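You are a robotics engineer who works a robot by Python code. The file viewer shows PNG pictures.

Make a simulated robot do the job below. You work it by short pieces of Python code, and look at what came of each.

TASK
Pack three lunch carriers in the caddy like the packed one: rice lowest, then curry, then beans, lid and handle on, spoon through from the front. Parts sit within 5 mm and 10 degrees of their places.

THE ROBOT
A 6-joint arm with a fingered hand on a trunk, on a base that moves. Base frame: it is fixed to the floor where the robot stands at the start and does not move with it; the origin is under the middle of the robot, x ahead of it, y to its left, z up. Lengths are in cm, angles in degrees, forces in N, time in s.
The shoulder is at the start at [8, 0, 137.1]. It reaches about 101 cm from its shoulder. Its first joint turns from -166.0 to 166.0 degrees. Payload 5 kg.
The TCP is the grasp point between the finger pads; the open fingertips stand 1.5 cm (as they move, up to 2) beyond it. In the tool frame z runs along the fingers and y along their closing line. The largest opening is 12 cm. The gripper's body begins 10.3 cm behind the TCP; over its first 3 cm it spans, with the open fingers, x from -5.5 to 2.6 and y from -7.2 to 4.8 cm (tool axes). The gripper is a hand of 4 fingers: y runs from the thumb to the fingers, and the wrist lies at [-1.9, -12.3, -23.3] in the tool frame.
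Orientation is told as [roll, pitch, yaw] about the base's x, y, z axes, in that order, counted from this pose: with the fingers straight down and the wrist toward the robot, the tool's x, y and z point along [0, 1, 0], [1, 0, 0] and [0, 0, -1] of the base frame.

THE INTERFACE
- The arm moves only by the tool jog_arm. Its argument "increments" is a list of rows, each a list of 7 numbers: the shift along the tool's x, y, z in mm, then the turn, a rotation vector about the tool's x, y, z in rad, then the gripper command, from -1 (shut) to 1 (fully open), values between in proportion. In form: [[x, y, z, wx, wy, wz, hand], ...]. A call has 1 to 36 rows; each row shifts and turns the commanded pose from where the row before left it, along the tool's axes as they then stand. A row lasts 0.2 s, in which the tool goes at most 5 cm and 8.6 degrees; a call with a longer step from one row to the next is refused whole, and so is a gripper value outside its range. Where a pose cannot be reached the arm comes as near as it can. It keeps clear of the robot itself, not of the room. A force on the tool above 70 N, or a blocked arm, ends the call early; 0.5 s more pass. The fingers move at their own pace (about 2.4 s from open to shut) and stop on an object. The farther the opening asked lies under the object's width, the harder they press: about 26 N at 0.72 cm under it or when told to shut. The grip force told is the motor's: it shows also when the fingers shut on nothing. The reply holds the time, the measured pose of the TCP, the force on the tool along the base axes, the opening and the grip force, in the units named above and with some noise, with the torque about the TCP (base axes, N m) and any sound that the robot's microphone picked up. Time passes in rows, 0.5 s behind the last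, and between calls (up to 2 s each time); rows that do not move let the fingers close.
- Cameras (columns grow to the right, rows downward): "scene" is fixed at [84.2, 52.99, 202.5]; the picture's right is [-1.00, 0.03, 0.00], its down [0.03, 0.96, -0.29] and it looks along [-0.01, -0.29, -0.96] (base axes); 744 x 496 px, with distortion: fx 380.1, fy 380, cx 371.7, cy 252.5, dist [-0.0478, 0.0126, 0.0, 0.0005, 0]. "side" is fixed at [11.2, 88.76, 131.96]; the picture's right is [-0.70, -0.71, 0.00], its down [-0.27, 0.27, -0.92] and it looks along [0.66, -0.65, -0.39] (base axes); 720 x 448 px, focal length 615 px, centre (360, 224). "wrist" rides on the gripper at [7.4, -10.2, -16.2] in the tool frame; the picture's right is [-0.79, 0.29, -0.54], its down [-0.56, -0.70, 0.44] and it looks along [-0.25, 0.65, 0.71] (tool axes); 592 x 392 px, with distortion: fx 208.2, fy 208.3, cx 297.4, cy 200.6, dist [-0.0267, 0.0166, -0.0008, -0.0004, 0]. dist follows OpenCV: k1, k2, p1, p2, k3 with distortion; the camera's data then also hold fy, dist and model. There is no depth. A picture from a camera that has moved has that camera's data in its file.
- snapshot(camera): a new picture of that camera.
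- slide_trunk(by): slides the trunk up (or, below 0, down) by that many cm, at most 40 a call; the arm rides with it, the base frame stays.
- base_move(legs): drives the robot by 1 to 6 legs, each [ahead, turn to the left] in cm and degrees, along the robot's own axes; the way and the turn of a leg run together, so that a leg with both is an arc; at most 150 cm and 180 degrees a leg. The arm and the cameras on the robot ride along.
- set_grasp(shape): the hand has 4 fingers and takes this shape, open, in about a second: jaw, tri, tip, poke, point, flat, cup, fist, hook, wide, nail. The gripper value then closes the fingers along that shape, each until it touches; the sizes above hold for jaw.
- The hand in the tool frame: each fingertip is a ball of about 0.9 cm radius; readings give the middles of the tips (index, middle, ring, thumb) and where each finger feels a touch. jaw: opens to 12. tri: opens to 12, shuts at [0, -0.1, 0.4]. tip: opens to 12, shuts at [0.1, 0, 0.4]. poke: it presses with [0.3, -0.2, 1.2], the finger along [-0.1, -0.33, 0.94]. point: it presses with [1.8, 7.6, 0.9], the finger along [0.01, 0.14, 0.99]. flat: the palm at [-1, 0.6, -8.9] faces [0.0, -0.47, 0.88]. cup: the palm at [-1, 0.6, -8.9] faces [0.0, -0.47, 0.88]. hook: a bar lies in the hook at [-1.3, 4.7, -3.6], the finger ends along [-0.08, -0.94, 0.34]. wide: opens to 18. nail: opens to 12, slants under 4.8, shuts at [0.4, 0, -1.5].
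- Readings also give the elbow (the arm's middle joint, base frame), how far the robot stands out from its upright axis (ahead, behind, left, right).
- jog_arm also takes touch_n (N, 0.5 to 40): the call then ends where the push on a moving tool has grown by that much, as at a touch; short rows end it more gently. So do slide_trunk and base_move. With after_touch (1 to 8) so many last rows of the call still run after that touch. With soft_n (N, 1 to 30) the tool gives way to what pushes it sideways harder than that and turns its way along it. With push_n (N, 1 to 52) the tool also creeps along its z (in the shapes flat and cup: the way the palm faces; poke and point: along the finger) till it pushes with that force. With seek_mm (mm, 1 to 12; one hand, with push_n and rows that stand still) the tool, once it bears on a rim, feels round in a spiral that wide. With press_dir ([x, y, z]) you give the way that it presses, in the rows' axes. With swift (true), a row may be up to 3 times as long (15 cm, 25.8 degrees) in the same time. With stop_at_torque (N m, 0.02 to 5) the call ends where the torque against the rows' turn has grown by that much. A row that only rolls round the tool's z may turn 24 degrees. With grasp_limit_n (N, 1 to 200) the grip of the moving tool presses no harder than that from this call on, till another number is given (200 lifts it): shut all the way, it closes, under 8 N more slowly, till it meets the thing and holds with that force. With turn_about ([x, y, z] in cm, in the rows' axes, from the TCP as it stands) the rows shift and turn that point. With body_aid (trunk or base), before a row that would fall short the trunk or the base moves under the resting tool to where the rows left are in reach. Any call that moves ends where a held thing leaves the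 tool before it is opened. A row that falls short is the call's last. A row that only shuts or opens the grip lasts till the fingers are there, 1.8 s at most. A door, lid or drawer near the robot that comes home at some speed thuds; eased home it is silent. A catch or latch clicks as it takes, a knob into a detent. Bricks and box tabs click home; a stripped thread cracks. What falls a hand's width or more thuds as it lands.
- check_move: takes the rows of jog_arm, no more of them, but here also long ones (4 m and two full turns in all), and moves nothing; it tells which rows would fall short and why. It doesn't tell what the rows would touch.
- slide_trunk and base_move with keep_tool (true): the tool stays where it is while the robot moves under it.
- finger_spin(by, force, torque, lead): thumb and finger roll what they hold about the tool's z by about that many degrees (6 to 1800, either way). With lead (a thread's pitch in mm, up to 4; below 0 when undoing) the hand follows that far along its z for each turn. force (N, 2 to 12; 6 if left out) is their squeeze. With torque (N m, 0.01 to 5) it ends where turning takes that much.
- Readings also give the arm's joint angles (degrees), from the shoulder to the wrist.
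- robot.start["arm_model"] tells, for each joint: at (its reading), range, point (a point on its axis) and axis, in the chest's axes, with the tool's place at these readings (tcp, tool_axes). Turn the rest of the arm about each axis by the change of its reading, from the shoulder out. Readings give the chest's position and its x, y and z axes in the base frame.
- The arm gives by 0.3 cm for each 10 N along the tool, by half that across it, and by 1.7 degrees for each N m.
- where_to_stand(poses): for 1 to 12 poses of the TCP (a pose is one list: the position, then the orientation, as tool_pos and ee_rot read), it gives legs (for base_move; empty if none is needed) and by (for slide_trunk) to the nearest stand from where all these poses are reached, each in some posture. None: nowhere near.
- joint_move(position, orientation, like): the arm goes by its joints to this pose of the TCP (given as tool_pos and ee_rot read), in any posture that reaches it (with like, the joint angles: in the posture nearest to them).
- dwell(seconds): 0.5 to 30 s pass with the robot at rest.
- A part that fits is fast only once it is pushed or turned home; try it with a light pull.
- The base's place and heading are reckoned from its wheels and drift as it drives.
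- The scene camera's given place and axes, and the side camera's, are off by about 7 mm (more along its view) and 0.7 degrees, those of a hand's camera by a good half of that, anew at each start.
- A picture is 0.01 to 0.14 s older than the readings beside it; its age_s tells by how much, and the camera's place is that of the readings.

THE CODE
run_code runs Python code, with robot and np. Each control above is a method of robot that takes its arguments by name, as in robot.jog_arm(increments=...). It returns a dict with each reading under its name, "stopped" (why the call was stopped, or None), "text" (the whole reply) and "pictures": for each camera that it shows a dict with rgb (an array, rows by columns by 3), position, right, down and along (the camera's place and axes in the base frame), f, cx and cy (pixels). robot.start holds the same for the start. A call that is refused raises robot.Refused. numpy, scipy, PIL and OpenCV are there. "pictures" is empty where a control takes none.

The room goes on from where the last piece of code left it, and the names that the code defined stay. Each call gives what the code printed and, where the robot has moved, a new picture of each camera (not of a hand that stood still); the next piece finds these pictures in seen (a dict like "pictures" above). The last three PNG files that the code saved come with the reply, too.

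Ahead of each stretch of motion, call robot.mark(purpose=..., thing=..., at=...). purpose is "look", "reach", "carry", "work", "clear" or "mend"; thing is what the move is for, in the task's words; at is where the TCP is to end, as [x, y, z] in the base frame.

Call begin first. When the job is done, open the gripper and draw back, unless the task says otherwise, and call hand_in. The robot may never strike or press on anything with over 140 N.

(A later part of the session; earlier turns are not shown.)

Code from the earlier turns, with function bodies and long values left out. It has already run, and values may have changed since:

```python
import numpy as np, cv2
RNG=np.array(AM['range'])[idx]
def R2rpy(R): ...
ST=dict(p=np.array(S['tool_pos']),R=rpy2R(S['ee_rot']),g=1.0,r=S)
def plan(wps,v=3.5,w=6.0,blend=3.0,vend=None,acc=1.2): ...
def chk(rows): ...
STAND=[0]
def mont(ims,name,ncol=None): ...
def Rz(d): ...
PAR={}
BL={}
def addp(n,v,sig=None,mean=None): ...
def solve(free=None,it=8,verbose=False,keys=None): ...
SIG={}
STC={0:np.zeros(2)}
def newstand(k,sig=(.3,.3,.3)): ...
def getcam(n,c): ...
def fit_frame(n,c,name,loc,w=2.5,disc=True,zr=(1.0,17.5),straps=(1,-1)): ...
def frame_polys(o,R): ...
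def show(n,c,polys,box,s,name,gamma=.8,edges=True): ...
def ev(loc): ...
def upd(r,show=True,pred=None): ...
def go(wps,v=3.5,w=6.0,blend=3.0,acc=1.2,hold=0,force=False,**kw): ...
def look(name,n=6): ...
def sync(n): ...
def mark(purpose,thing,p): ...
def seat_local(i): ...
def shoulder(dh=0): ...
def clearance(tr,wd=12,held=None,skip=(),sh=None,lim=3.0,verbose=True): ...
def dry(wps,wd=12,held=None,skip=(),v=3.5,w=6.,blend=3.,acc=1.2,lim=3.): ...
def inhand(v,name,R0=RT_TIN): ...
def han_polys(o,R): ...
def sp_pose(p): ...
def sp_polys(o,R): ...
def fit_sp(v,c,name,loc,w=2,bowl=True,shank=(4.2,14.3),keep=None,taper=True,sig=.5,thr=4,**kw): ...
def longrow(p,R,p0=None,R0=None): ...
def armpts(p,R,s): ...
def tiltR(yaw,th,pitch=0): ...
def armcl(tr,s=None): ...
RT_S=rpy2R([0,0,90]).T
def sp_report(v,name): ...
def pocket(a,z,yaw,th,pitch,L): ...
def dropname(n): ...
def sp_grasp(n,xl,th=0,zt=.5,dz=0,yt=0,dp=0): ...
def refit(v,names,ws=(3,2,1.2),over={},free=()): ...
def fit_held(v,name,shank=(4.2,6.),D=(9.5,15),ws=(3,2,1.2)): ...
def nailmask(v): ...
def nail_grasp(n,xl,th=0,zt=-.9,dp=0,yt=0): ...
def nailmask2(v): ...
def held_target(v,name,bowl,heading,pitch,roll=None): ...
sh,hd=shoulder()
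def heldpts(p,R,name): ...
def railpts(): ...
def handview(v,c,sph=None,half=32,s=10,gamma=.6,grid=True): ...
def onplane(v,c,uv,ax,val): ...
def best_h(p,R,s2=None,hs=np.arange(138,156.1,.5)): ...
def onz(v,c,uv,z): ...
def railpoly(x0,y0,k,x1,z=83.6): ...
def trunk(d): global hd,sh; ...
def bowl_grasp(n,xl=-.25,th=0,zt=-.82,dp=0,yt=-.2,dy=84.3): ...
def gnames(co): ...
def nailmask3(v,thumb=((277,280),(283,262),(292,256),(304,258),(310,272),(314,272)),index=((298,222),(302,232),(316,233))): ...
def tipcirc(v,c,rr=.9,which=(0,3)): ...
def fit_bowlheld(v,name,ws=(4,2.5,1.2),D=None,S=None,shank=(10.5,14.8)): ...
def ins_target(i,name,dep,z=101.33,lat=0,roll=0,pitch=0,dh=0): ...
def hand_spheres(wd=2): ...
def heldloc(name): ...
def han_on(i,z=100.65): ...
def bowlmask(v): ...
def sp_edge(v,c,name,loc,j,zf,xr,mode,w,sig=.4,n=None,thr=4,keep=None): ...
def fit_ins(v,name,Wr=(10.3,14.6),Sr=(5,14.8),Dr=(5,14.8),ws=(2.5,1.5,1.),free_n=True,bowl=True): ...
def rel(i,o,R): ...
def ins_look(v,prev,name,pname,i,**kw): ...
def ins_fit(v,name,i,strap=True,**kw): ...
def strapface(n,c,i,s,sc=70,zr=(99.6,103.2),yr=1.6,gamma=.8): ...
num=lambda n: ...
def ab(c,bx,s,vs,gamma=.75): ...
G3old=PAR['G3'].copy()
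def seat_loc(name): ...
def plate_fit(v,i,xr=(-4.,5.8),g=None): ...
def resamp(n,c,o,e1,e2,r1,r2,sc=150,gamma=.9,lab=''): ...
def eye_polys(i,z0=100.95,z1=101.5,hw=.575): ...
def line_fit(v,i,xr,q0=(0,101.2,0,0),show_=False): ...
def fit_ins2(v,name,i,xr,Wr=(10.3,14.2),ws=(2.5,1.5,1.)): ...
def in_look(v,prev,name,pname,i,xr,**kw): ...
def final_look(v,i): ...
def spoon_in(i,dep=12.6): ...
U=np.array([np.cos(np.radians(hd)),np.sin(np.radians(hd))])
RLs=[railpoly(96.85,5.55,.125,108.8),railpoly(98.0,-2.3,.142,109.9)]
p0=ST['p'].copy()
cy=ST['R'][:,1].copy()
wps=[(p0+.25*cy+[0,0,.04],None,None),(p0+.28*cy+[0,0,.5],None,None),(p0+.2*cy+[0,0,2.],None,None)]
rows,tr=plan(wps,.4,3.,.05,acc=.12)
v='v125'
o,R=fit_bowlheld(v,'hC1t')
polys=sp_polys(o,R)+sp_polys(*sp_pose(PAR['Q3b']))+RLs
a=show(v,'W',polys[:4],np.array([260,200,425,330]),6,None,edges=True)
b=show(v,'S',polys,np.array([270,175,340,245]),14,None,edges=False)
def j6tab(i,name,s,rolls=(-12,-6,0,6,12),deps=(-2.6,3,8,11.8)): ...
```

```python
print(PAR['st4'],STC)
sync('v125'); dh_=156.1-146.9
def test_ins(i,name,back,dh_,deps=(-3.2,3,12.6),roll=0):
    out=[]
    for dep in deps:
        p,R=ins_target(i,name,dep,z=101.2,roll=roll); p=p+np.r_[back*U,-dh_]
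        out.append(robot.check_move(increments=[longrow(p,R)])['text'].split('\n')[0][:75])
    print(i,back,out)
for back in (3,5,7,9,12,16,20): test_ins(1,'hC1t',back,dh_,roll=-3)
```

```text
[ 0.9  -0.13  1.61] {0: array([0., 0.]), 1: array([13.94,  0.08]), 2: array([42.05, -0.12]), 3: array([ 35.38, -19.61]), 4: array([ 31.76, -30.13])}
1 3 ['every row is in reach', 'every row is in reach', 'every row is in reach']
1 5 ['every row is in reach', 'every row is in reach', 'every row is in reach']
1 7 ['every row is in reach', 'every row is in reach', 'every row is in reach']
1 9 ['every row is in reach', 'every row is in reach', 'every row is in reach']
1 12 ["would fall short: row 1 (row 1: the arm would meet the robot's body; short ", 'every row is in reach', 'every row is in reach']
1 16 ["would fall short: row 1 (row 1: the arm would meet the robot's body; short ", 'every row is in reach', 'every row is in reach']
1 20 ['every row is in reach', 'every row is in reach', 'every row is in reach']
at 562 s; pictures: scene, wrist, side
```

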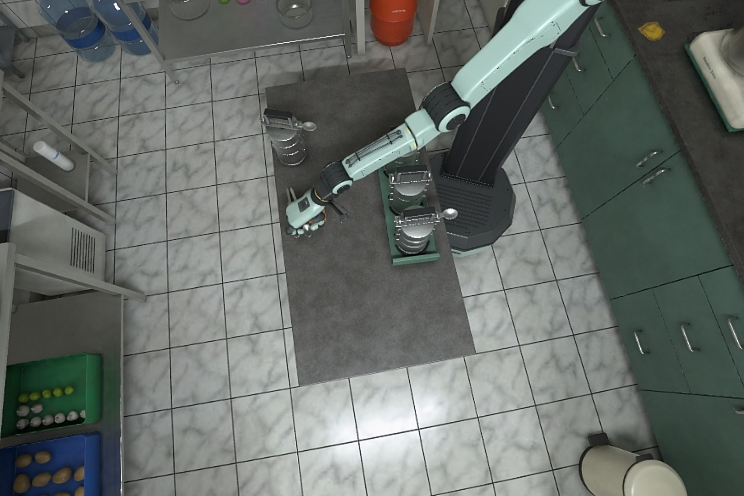

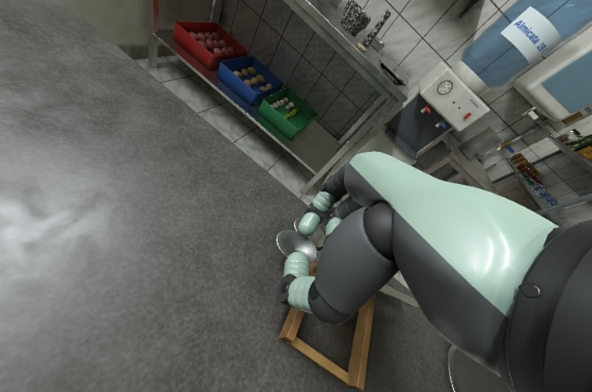

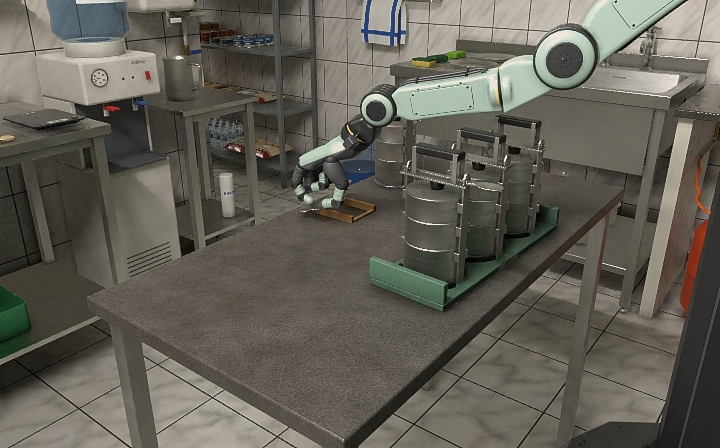

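```python
def emul(wps,back,dh_,held,start=None,**kw):
    """dry run as if the base had gone back and the trunk up, the hand riding along"""
    off=np.r_[-back*U,dh_]; keep=(ST['p'].copy(),ST['R'].copy())
    ST['p']=keep[0]+off
    try: rows,tr=plan(wps,**kw)
    finally: ST['p'],ST['R']=keep
    s=np.r_[sh[:2],sh[2]]+off
    clearance(tr,2,heldloc(held) if held else None,('rack','P2','P3'),sh=s,lim=3.); armcl(tr,s); print('  ',chk(rows)[:200]); return rows,tr
pA,RA=ins_target(1,'hC1t',-3.0,z=101.25,roll=-2); print(pA,R2rpy(RA))
for back in (5,7):
    off=np.r_[-back*U,dh_]; p0=ST['p']+off
    wps=[(np.array([95,1,103.]),tiltR(20,-2,3),None),(np.array([84,-4,109.5]),tiltR(25,0,3),None),(np.array([62,-10,109.5]),tiltR(35,2,3),None),(np.array([52,-13,105.]),tiltR(45,2,4),None),(np.array([48,-14.7,101.8]),tiltR(62,0,5),None),(pA,RA,None)]
    print(back); rows,tr=emul(wps,back,dh_,'hC1t',v=3.2,w=5.,blend=3.,acc=.8)
for back in (22,):
    wps=[(np.array([92,-12,103.]),tiltR(30,-2,3),None),(np.array([84,-13,109.5]),tiltR(50,0,3),None),(np.array([66,-14,110.]),tiltR(80,0,5),None),(pA+[1,0,8],RA,None),(pA,RA,None)]
    print(back); rows,tr=emul(wps,back,dh_,'hC1t',v=3.2,w=5.,blend=3.,acc=.8)
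```

```text
[ 46.69 -15.37 100.58] [ 6.1  -0.81 90.53]
5
rows 33 j6 max 107 (row 32) reach max 73.1 al min -32 | {('held', 'h1'): (2.3, 28), ('held', 'G1'): (3.0, 29)}
   arm over handles 10.7 (row 3) d 30.9..73.1 j6 107
   would fall short: row 19, 20, 21, 22, 23, 24 (row 19: the arm would meet the robot's body; short by 1.6 cm and 1.0 degrees; another posture of the arm reaches the last pose; with body_aid the robot lo
7
rows 32 j6 max 104 (row 31) reach max 73.1 al min -30 | {('held', 'h1'): (2.3, 28), ('held', 'G1'): (3.0, 28)}
   arm over handles 11.0 (row 2) d 31.5..73.1 j6 104
   would fall short: row 18, 19, 20, 21, 22, 23 (row 18: the arm would meet the robot's body; short by 0.5 cm and 0.0 degrees; another posture of the arm reaches the last pose; with body_aid the robot lo
22
rows 26 j6 max 104 (row 17) reach max 73.1 al min -7 | {('ring', 'packed'): (2.1, 1), ('held', 'packed'): (0.8, 2), ('held', 'G1'): (3.0, 23), ('held', 'h1'): (2.3, 25)}
   arm over handles 10.1 (row 0) d 38.8..73.1 j6 104
   every row is in reach
at 562 s; pictures: scene, wrist, side
```

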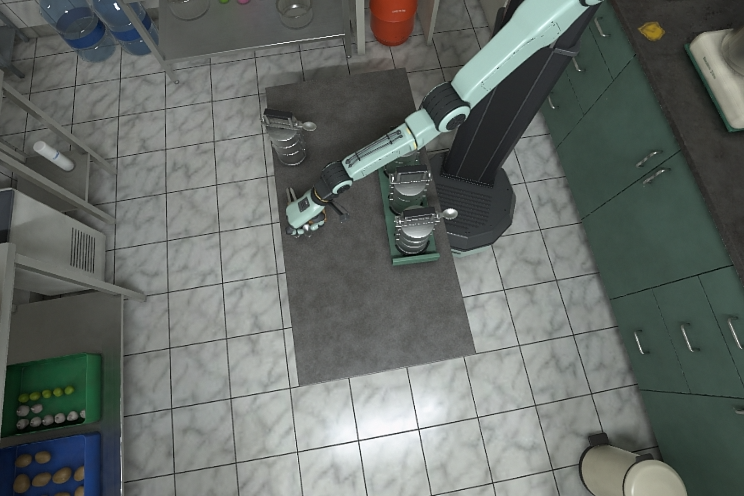

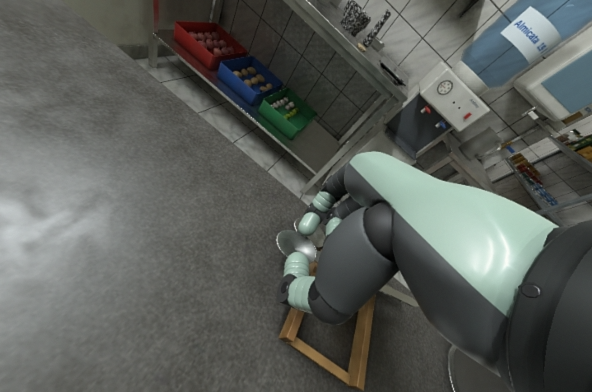

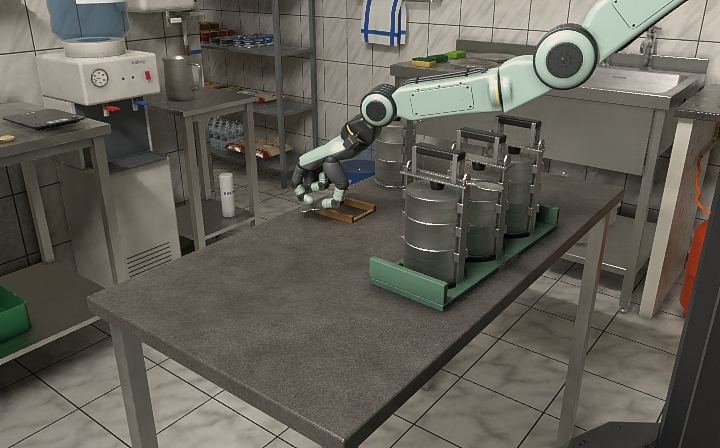

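```python
BACK=22.; offB=np.r_[BACK*U,0]
pW=pA+[.5,0,8.3]+offB; print(pW)
wps=[(np.array([98,9,104.]),tiltR(28,-2,3),None),(np.array([87,8.5,110.]),tiltR(52,-1,4),None),(np.array([68,7,110.5]),tiltR(80,-1,5.5),None),(pW,RA,None)]
rows,tr=emul(wps,0,dh_,'hC1t',v=3.0,w=4.5,blend=4.,acc=.7)
test_ins(1,'hC1t',BACK,dh_,roll=-2); test_ins(2,'hC1t',BACK,dh_,roll=-2)
```

```text
[ 53.7    5.64 108.88]
rows 25 j6 max 104 (row 19) reach max 73.1 al min -2 | {}
   arm over handles 11.2 (row 0) d 37.5..73.1 j6 104
   every row is in reach
1 22.0 ['every row is in reach', 'every row is in reach', 'every row is in reach']
2 22.0 ['every row is in reach', 'every row is in reach', 'every row is in reach']
at 562 s; pictures: scene, wrist, side
```

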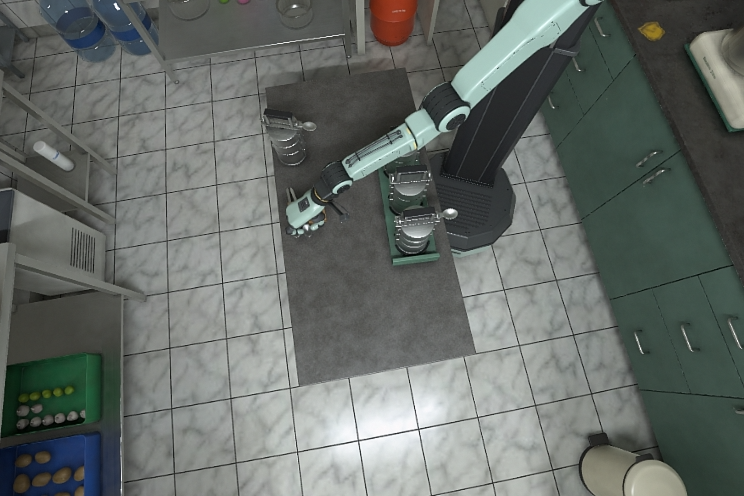

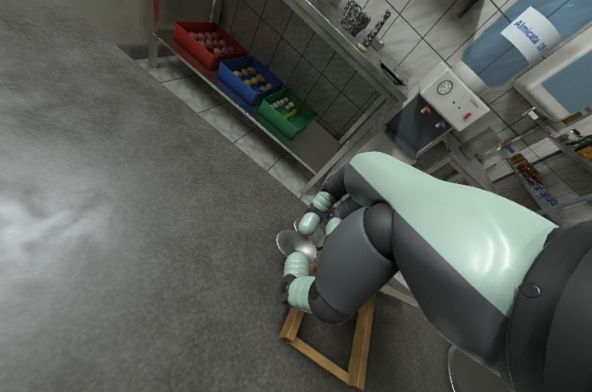

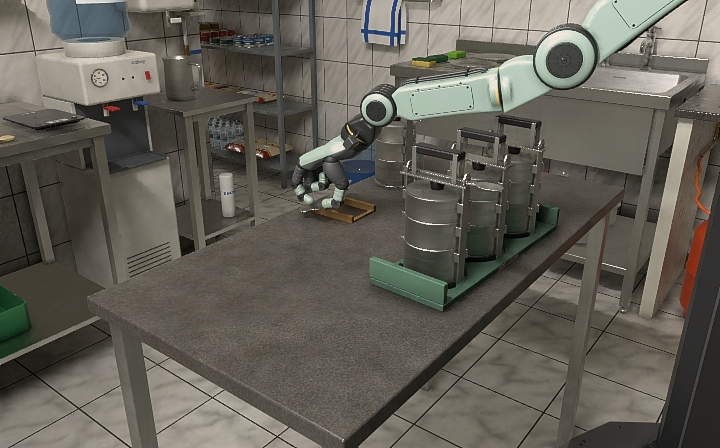

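```python
mark('carry','spoon 2',pA)
r=trunk(8.3)
tr=dry(wps,2,heldloc('hC1t'),skip=('rack','P2','P3'),v=3.0,w=4.5,blend=4.,acc=.7,lim=3.); armcl(tr)
r=go(wps,3.0,4.5,4.,acc=.7)
v='v126'; look(v); addp('n_'+v,PAR['n_v117'].copy(),[.15,.15,.15,.15,.15,.2])
o,R=sp_report(v,'hC1t'); polys=sp_polys(o,R)
a=show(v,'W',polys,np.array([260,200,425,330]),6,None,edges=False)
b=show(v,'S',sp_polys(*sp_pose(PAR['Q3b']))+RLs,np.array([270,175,340,245]),14,None,edges=False)
mont([a[:,:990],b[:,:990]],'m1.png')
```

```text
t 563.3 stop None p [102.75   9.39  93.17] rpy [ 2.68 -2.31 16.47] F [-0.4, 0.8, 0.1] M [-0.01, 0.05, 0.0] w 1.94 gf 7.6 q [48.0, 39.9, 0.0, 38.4, -4.9, -39.2, 11.8] h 155.27
    touch: [[0.19, 1.22, -0.71], -, -, [0.52, -1.67, -0.72]]
rows 26 j6 max 105 (row 20) reach max 72.8 al min -2 | {}
   every row is in reach
   arm over handles 10.1 (row 0) d 36.8..72.8 j6 105
t 568.7 stop None p [ 53.7    5.66 108.87] rpy [ 6.17 -0.86 90.47] F [0.5, 0.6, 0.0] M [0.01, -0.01, 0.02] w 1.99 gf 8.1 q [38.2, -7.1, 0.0, 134.0, 35.1, -104.6, -37.8] h 155.21
    touch: [[0.2, 1.27, -0.81], -, -, [0.55, -1.62, -0.69]]
hC1t [ 0.34 -0.11 -0.64  3.01 -6.14 -3.77] [0.03 0.05 0.08 1.06 0.46 0.28] 
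  bowl [ 53.64   5.69 109.43] tip [ 69.87   6.83 109.4 ] heading 4.02 pitch(down) 0.12 roll -2.0
at 569 s; pictures: scene, wrist, side, m1.png
```

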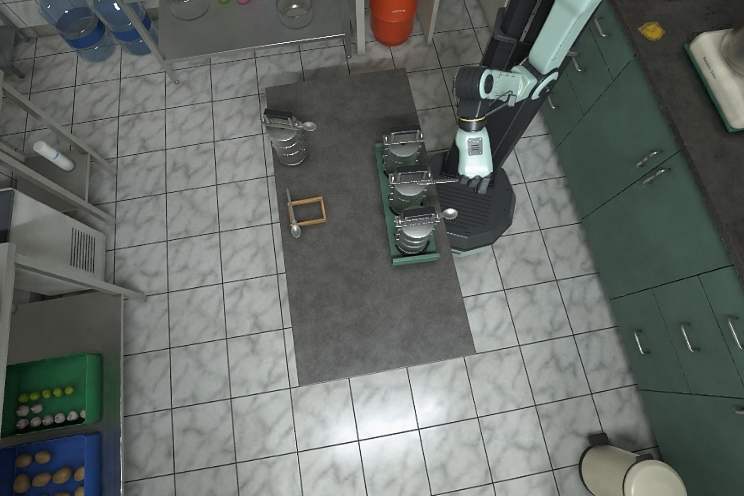

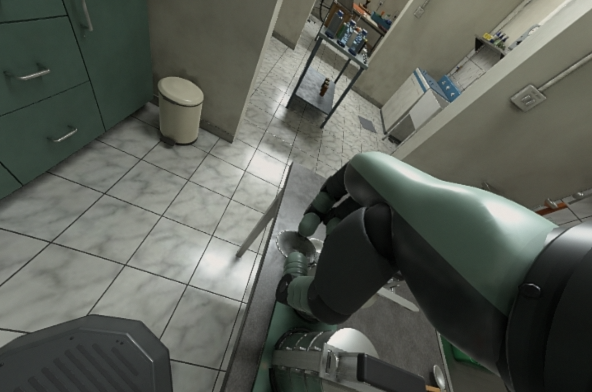

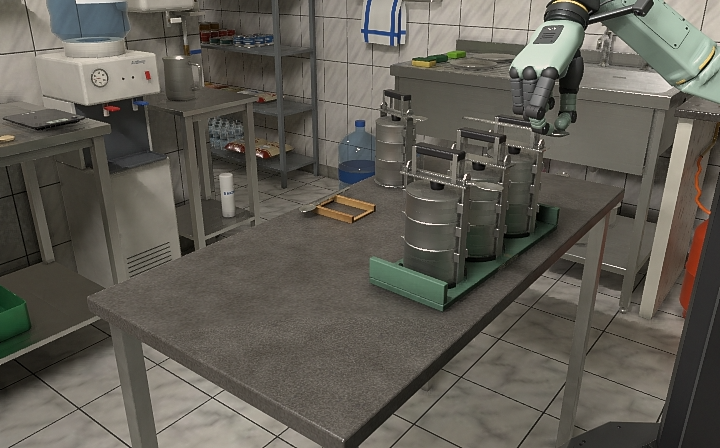

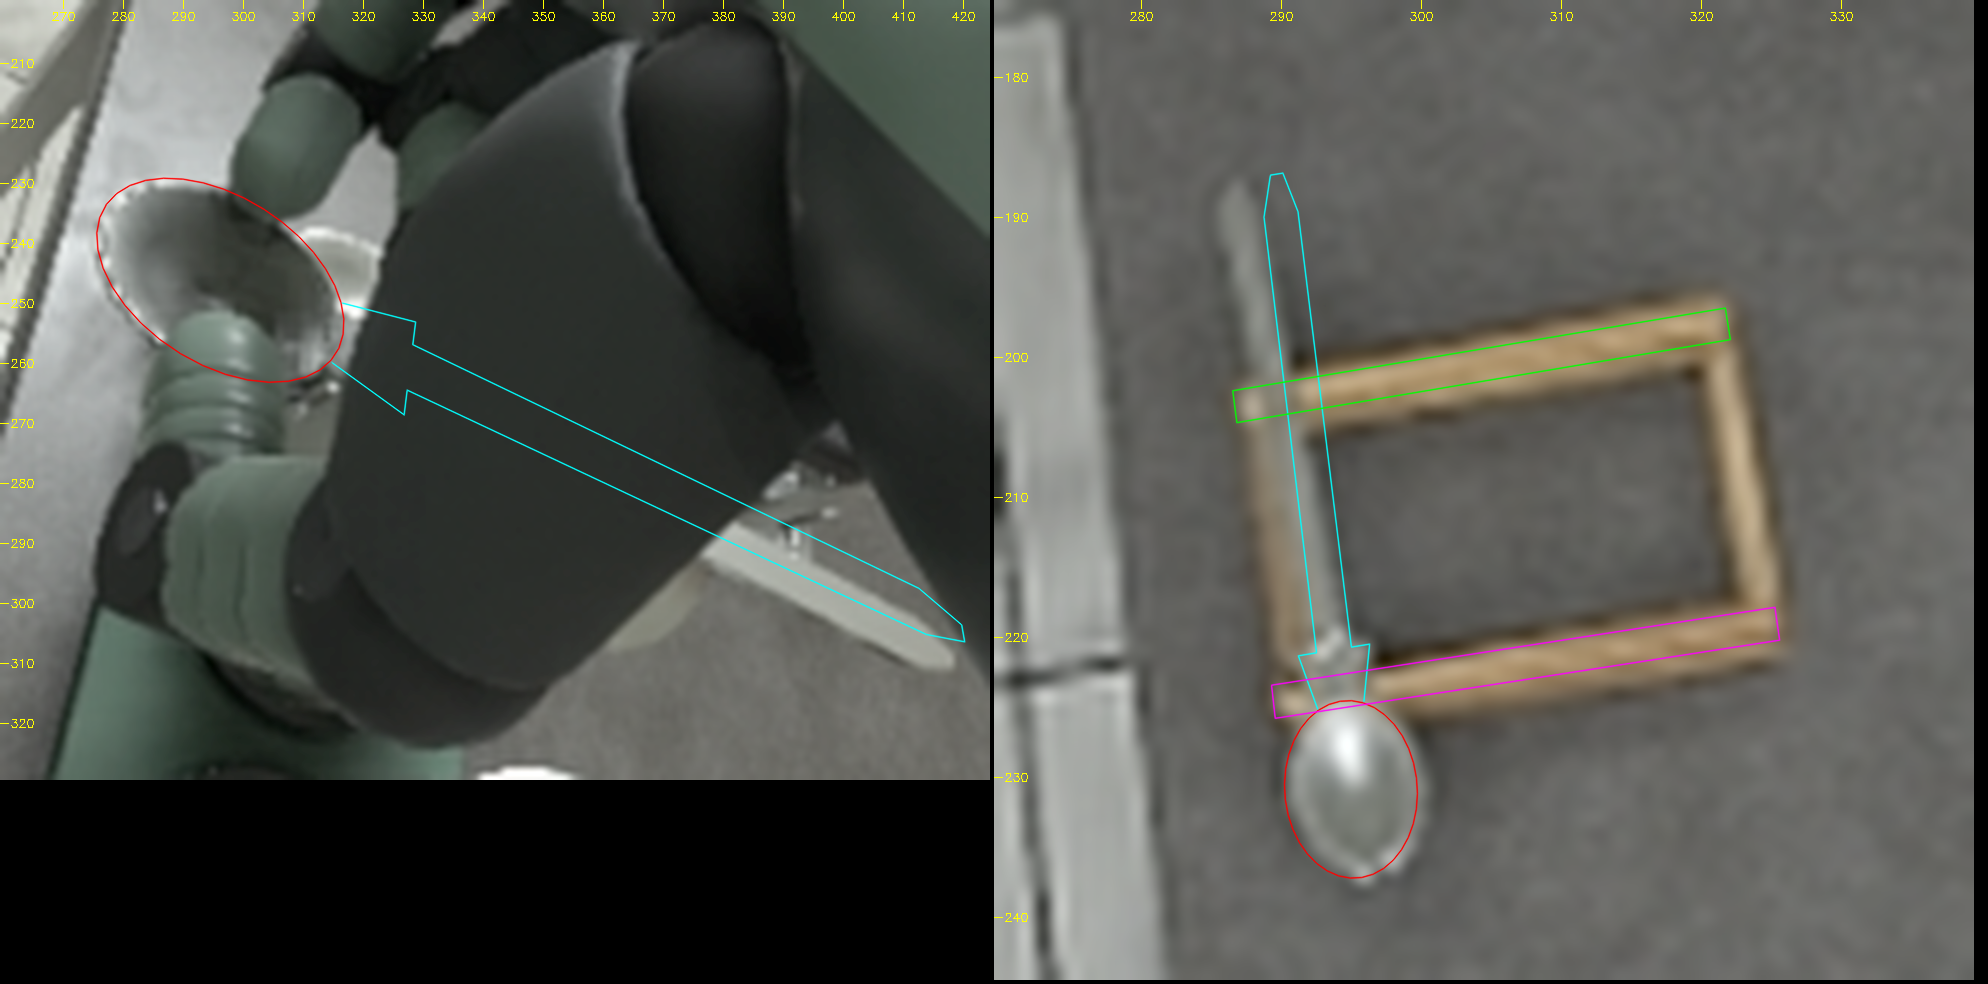

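```python
r=robot.base_move(legs=[[-BACK,0]]); print(r['stopped'],r['robot x, y, heading'])
STAND[0]=5; ST['r']=r; newstand(5); upd(r); sh,hd=shoulder(); print(sh,hd)
v='v127'; look(v); addp('hC1u',PAR['hC1t']+[0,0,0,0,0,2.],[.1,.1,.1,2,2,2])
o,R=sp_report(v,'hC1u')
polys=sp_polys(o,R)+[q for i in (1,2) for q in frame_polys(*ev(seat_local(i)))[1:]+han_polys(*han_on(i))[:1]]
show(v,'W',polys,np.array([230,170,520,392]),6,'m1.png',edges=False)
show(v,'D',polys,np.array([480,80,640,210]),10,'m2.png',edges=False);
```

```text
None [24.72, -51.5, 71.1]
t 570.9 stop None p [ 47.17 -15.75 108.95] rpy [ 5.89 -1.13 90.32] F [1.2, -0.3, -0.6] M [0.01, -0.04, -0.05] w 1.98 gf 8.2 q [38.1, -7.4, 0.0, 134.2, 35.0, -104.3, -38.1] h 155.22
    touch: [[0.08, 1.33, -0.75], -, -, [0.55, -1.62, -0.75]]
[ 28.32 -44.4  155.23] 72.62460262738193
hC1u [ 0.34 -0.11 -0.64  3.01 -6.14 -1.77] None 
  bowl [ 46.9  -15.87 109.62] tip [ 63.16 -15.24 109.68] heading 2.24 pitch(down) -0.23 roll -1.8
at 571 s; pictures: scene, wrist, side, m1.png, m2.png
```

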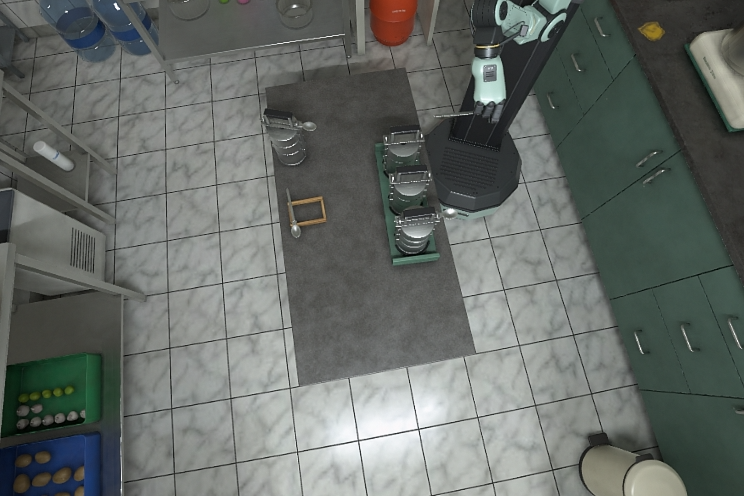

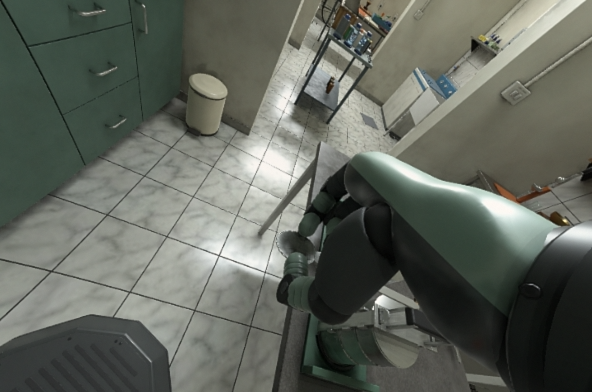

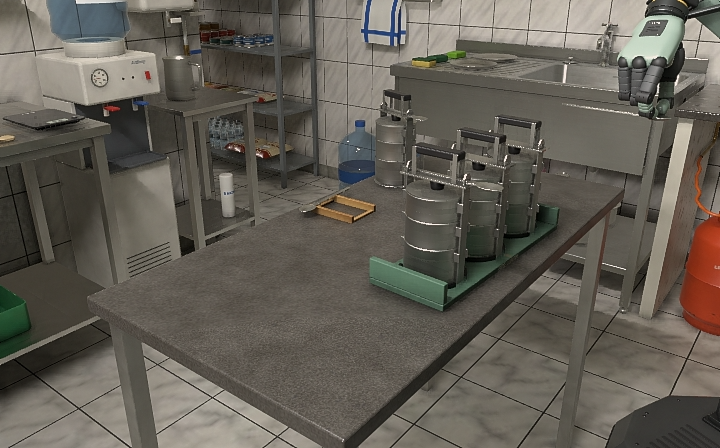

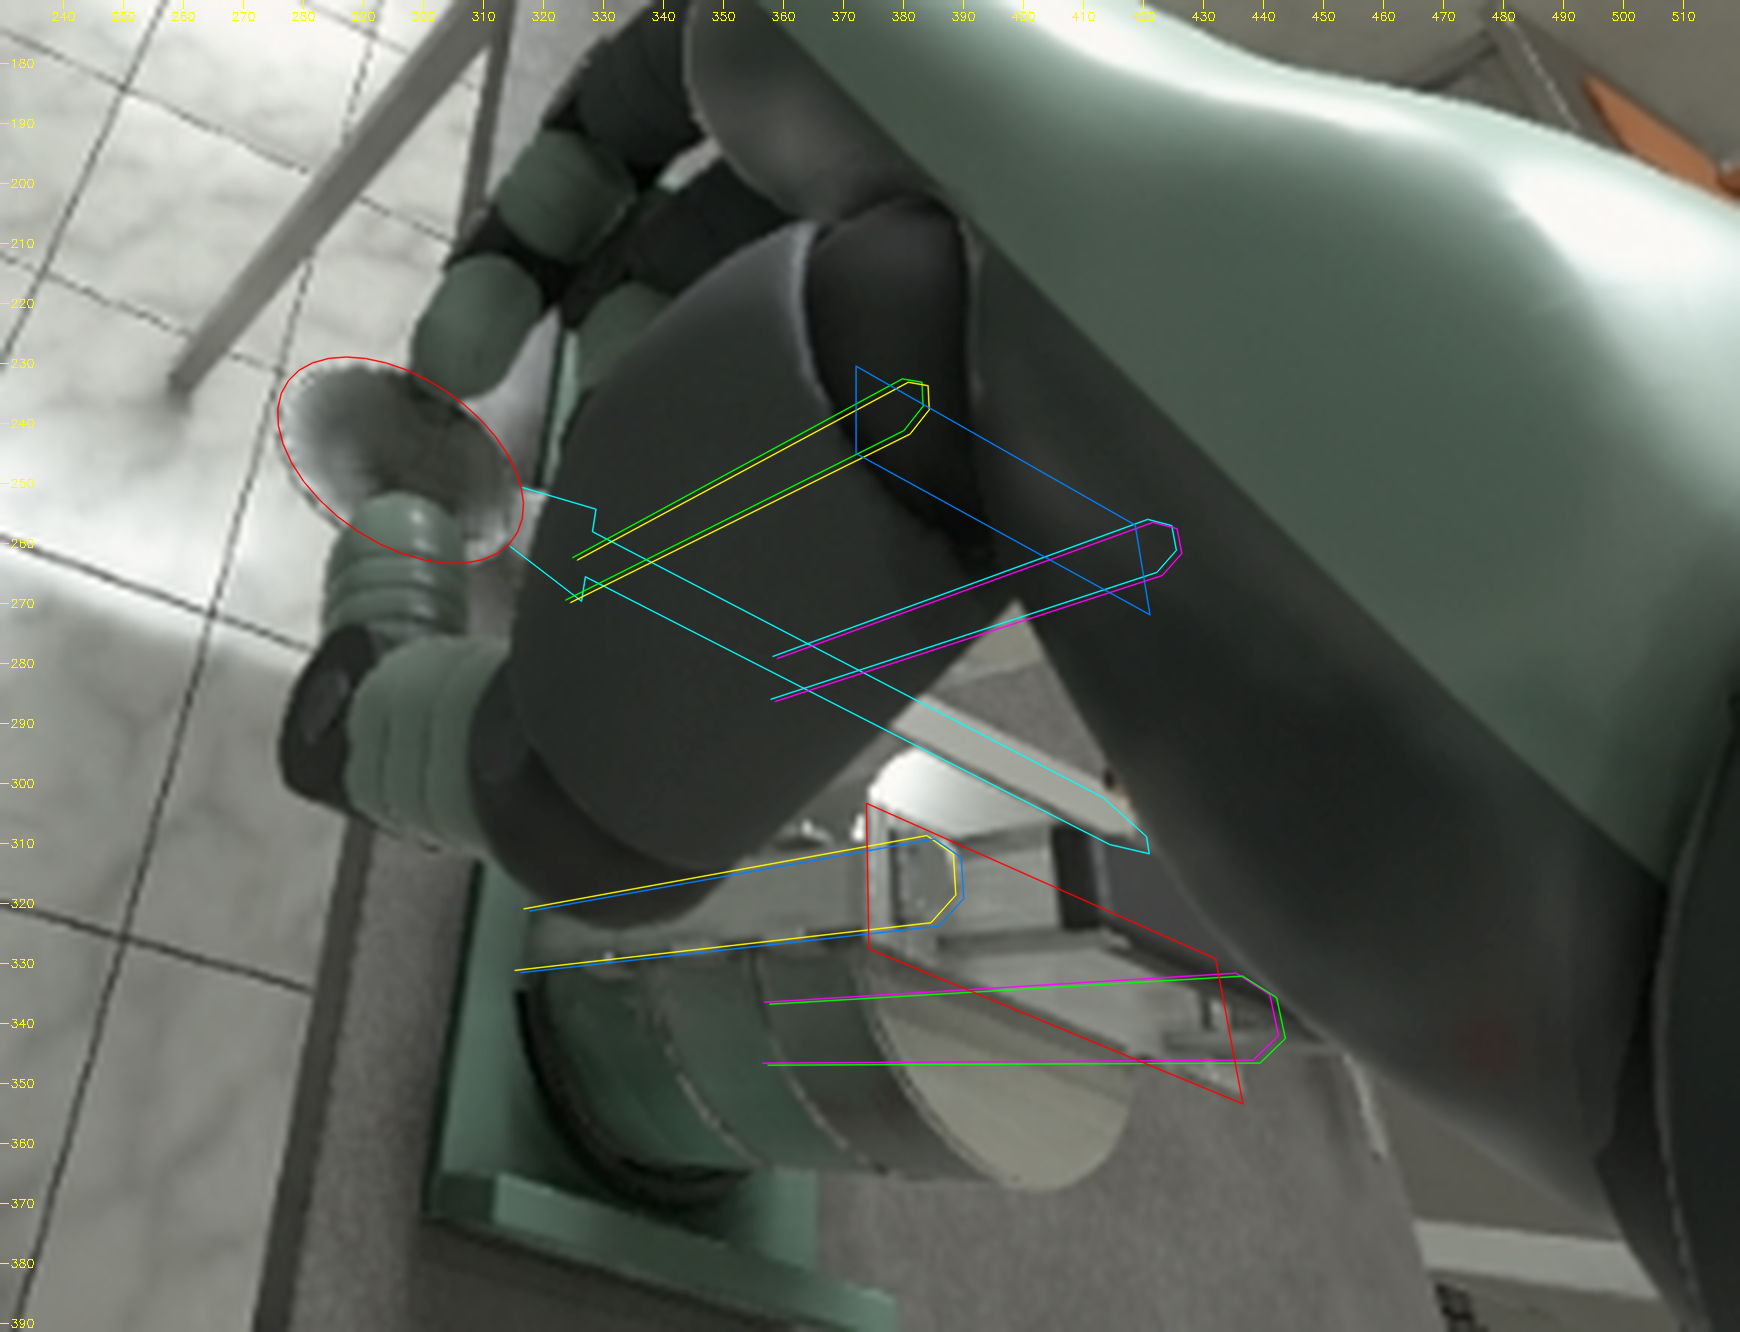

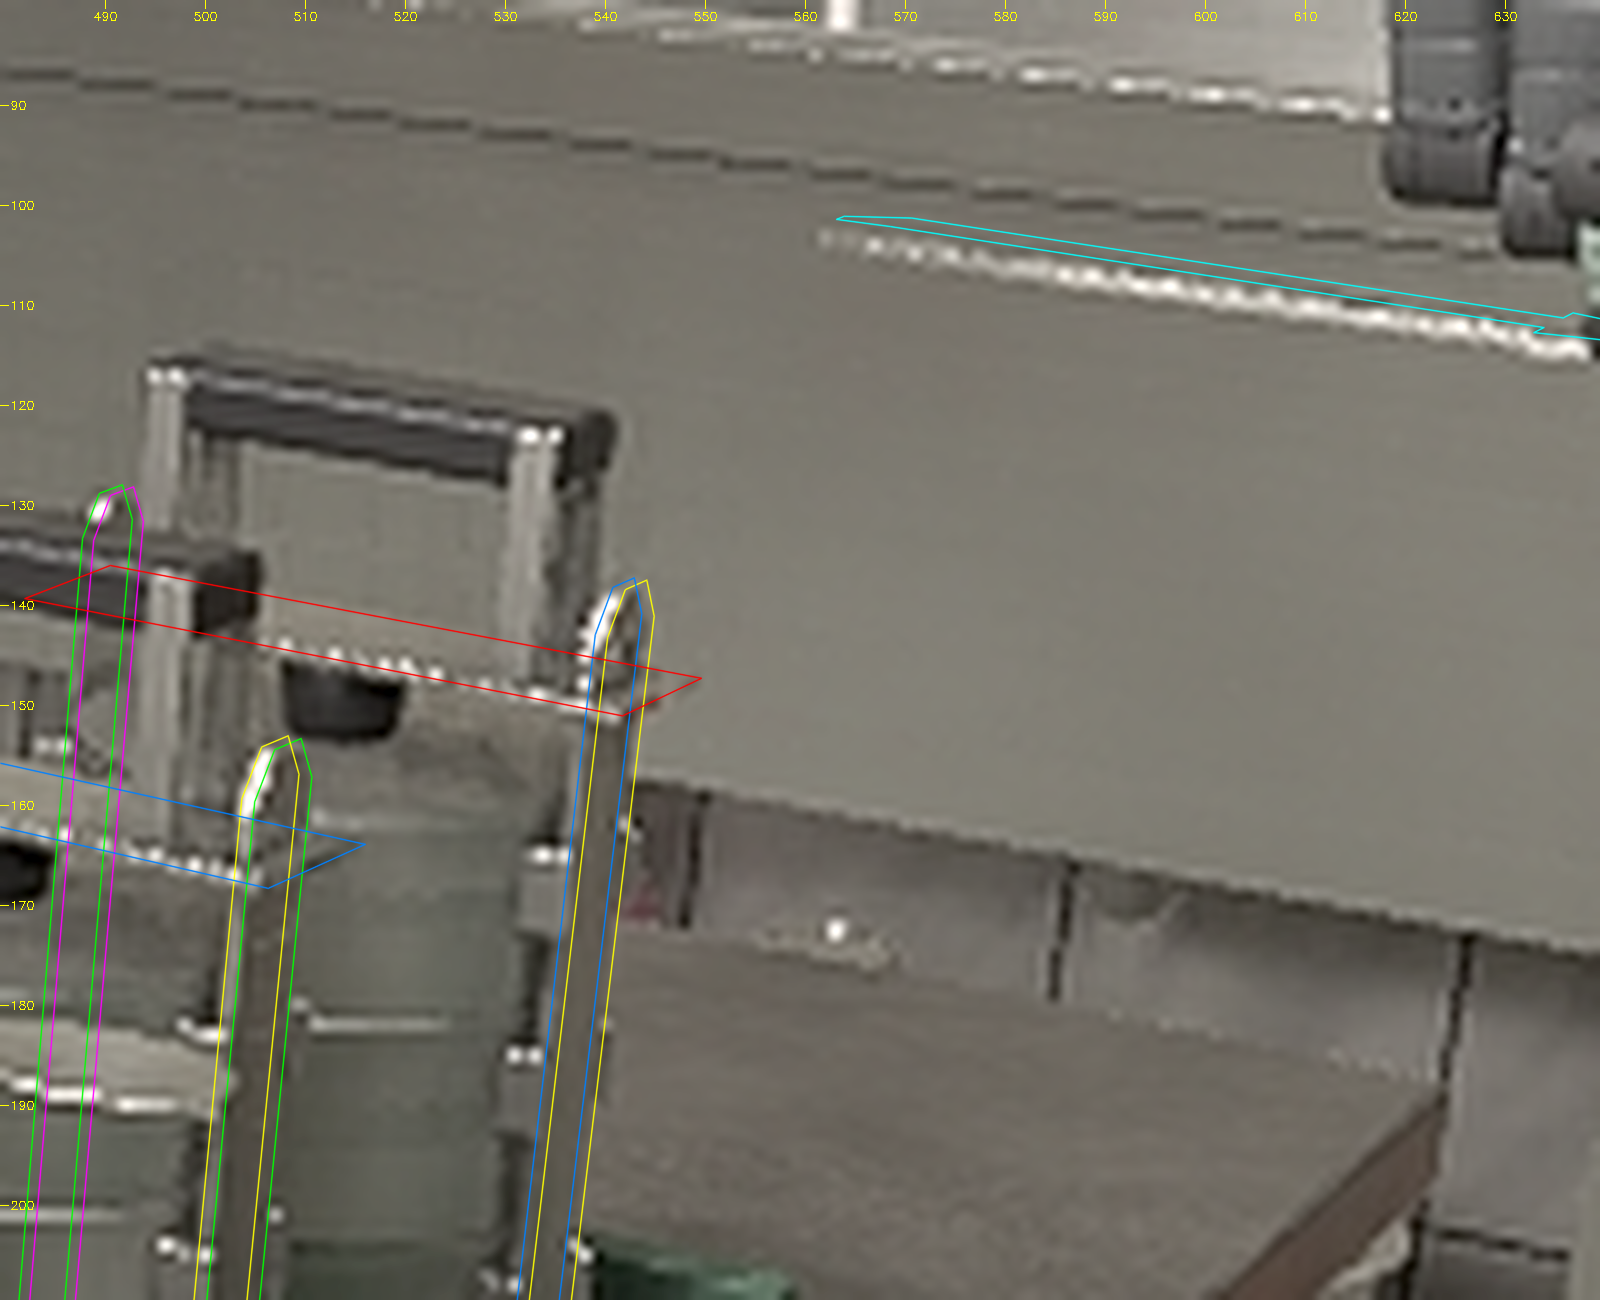

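```python
v='v127'; addp('n_'+v,[.2,.25,-.1,-.1,-.05,-.25],[.3,.3,.12,.12,.12,.3])
def frame_refit(v,i,name,hname,Sr=(5,14.8),Dr=(5,14.8),start=True):
    g0=PAR[f'G{i}'].copy()
    if start: addp(name,g0,[.15,.15,1.])
    loc=inhand(v,hname,RT_S); bowlmask(v)
    for w in (2.5,1.5,1.):
        fit_frame(v,'W',name,seat_loc(name),w,disc=False,zr=(3,16),straps=(-1,))
        fit_frame(v,'D',name,seat_loc(name),1.2,disc=False,zr=(2,16),straps=(-1,))
        fit_sp(v,'W',hname,loc,w,shank=None,taper=False,sig=.5)
        for j in((1,'a'),(-1,'b')): sp_edge(v,'W',hname,loc,j,1,(10.3,14.6),'any',w,.35,thr=8)
        fit_sp(v,'S',hname,loc,max(1.2,w*.7),bowl=False,shank=Sr,sig=.4)
        sp_edge(v,'D',hname,loc,(1,'a'),.6,Dr,'bright',max(1.2,w),.35)
        solve(['n_'+v,hname,name],it=3)
    print(name,g0,PAR[name],SIG[name],'n',PAR['n_'+v]); o,R=sp_report(v,hname)
    print('  ',{k[2]+k[3][-4:]:(len(rr),round(float(rr.mean()),2)) for k in BL if k[0]=='edge' and k[1]==v for rr in [BL[k][1](*[PAR[a] for a in BL[k][0]])]})
    return o,R
o,R=frame_refit(v,1,'G1n','hC1u')
plate_fit(v,1,xr=(-6,.5)); plate_fit(v,1,xr=(-6,.5),g=PAR['G1n'].copy())
polys=sp_polys(o,R)+frame_polys(*ev(seat_loc('G1n')))[1:]
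a=show(v,'W',polys,np.array([270,220,450,370]),5,None,edges=True)
b=show(v,'S',polys+han_polys(np.r_[PAR['G1n'][:2],100.7],Rz(PAR['G1n'][2]))[:1],np.array([375,100,485,155]),9,None,edges=True)
c=show(v,'D',polys,np.array([520,92,640,155]),8,None,edges=True)
mont([a[:,:990],np.vstack([b[:,:960],c[:,:960]])],'m1.png')
```

```text
G1n [ 71.14 -13.57   4.46] [ 71.15 -13.43   3.45] [0.05 0.1  0.78] n [ 0.32  0.34 -0.11 -0.13 -0.05 -0.31]
hC1u [ 0.35 -0.18 -0.59  0.82 -5.76 -3.49] [0.03 0.04 0.07 1.16 0.25 0.19] 
  bowl [ 47.21 -15.6  109.46] tip [ 63.45 -14.6  109.45] heading 3.53 pitch(down) 0.04 roll 0.4
   {'Ws-10': (14, 0.15), 'Ws-11': (3, 0.29), 'Ds-10': (14, 0.06), 'Ds-11': (15, 0.09), 'Wbowl': (19, -0.04), 'WC1ua': (10, -0.24), 'WC1ub': (12, 0.82), 'Sush1': (19, -0.39), 'Ssh-1': (14, 0.32), 'DC1ua': (29, 0.01)}
v127 PL1 [ -0.01 100.71  -1.2   -0.09] [0.06 0.04 1.03 0.57]
v127 PL1 [ -0.15 100.71  -0.28  -0.13] [0.06 0.04 1.03 0.57]
at 571 s; pictures: m1.png
```

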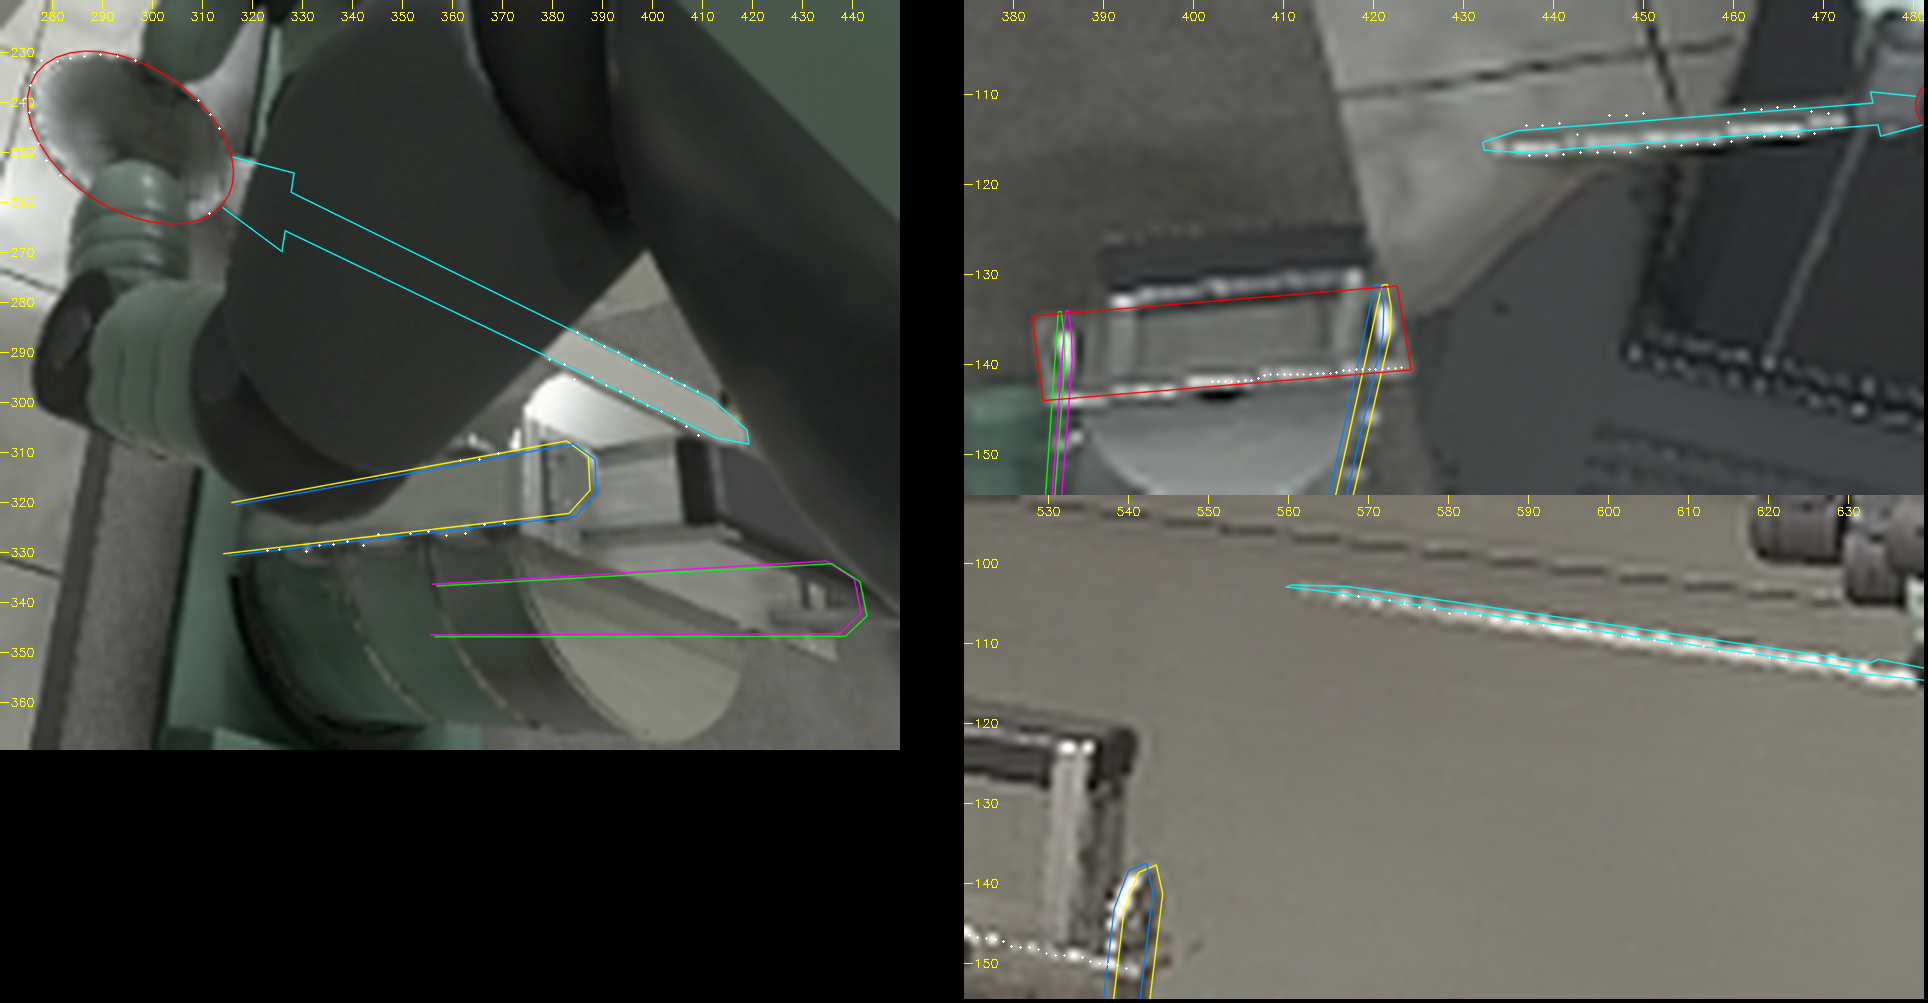

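```python
def heads(v,i,g=None):
    g=PAR[f'G{i}'] if g is None else g; cam=getcam(v,'S'); L=cam.img.astype(float).mean(-1); out=[]
    for s in(-1,1):
        X=np.r_[g[:2],102.1]+Rz(g[2])@[s*5.4,.55,0]; u=cam.proj(X[None])[0]; x0,y0=int(round(u[0])),int(round(u[1]))
        W_=L[y0-3:y0+4,x0-1:x0+2]; w_=np.clip(W_-np.percentile(L[y0-5:y0+6,x0-4:x0+5],50)-25,0,None); yy,xx=np.mgrid[y0-3:y0+4,x0-1:x0+2]
        c=np.array([(w_*xx).sum(),(w_*yy).sum()])/w_.sum(); Y=onz(v,'S',c,102.1); out.append(Rz(g[2]).T@(Y-np.r_[g[:2],102.1]))
    return np.round(out,2)[:,:2].tolist()
for n in ('v113','v114'): print(n,'G3 old',heads(n,3,G3old))
for n in ('v116','v117'): print(n,'G3',heads(n,3))
for n in ('v113','v117','v127'): print(n,'G2',heads(n,2),'G1',heads(n,1),'G1n',heads(n,1,PAR['G1n']))
a=show('v127','W',frame_polys(*ev(seat_loc('G1n')))[1:]+eye_polys(1),np.array([360,292,460,362]),18,'m1.png',edges=False)
```

```text
v113 G3 old [[-5.38, 0.56], [5.36, 0.86]]
v114 G3 old [[-5.38, 0.56], [5.36, 0.86]]
v116 G3 [[-5.36, 0.52], [5.35, 0.76]]
v117 G3 [[-5.33, 0.57], [5.34, 0.73]]
v113 G2 [[-5.39, 0.58], [5.45, 0.78]] G1 [[-5.29, 0.89], [5.52, 0.72]] G1n [[-5.32, 0.66], [5.48, 0.68]]
v117 G2 [[-5.39, 0.57], [5.44, 0.78]] G1 [[-5.29, 0.9], [5.52, 0.73]] G1n [[-5.32, 0.67], [5.49, 0.69]]
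v127 G2 [[-5.39, 0.59], [5.45, 0.79]] G1 [[-5.31, 0.87], [5.5, 0.69]] G1n [[-5.34, 0.65], [5.47, 0.65]]
at 571 s; pictures: m1.png
```

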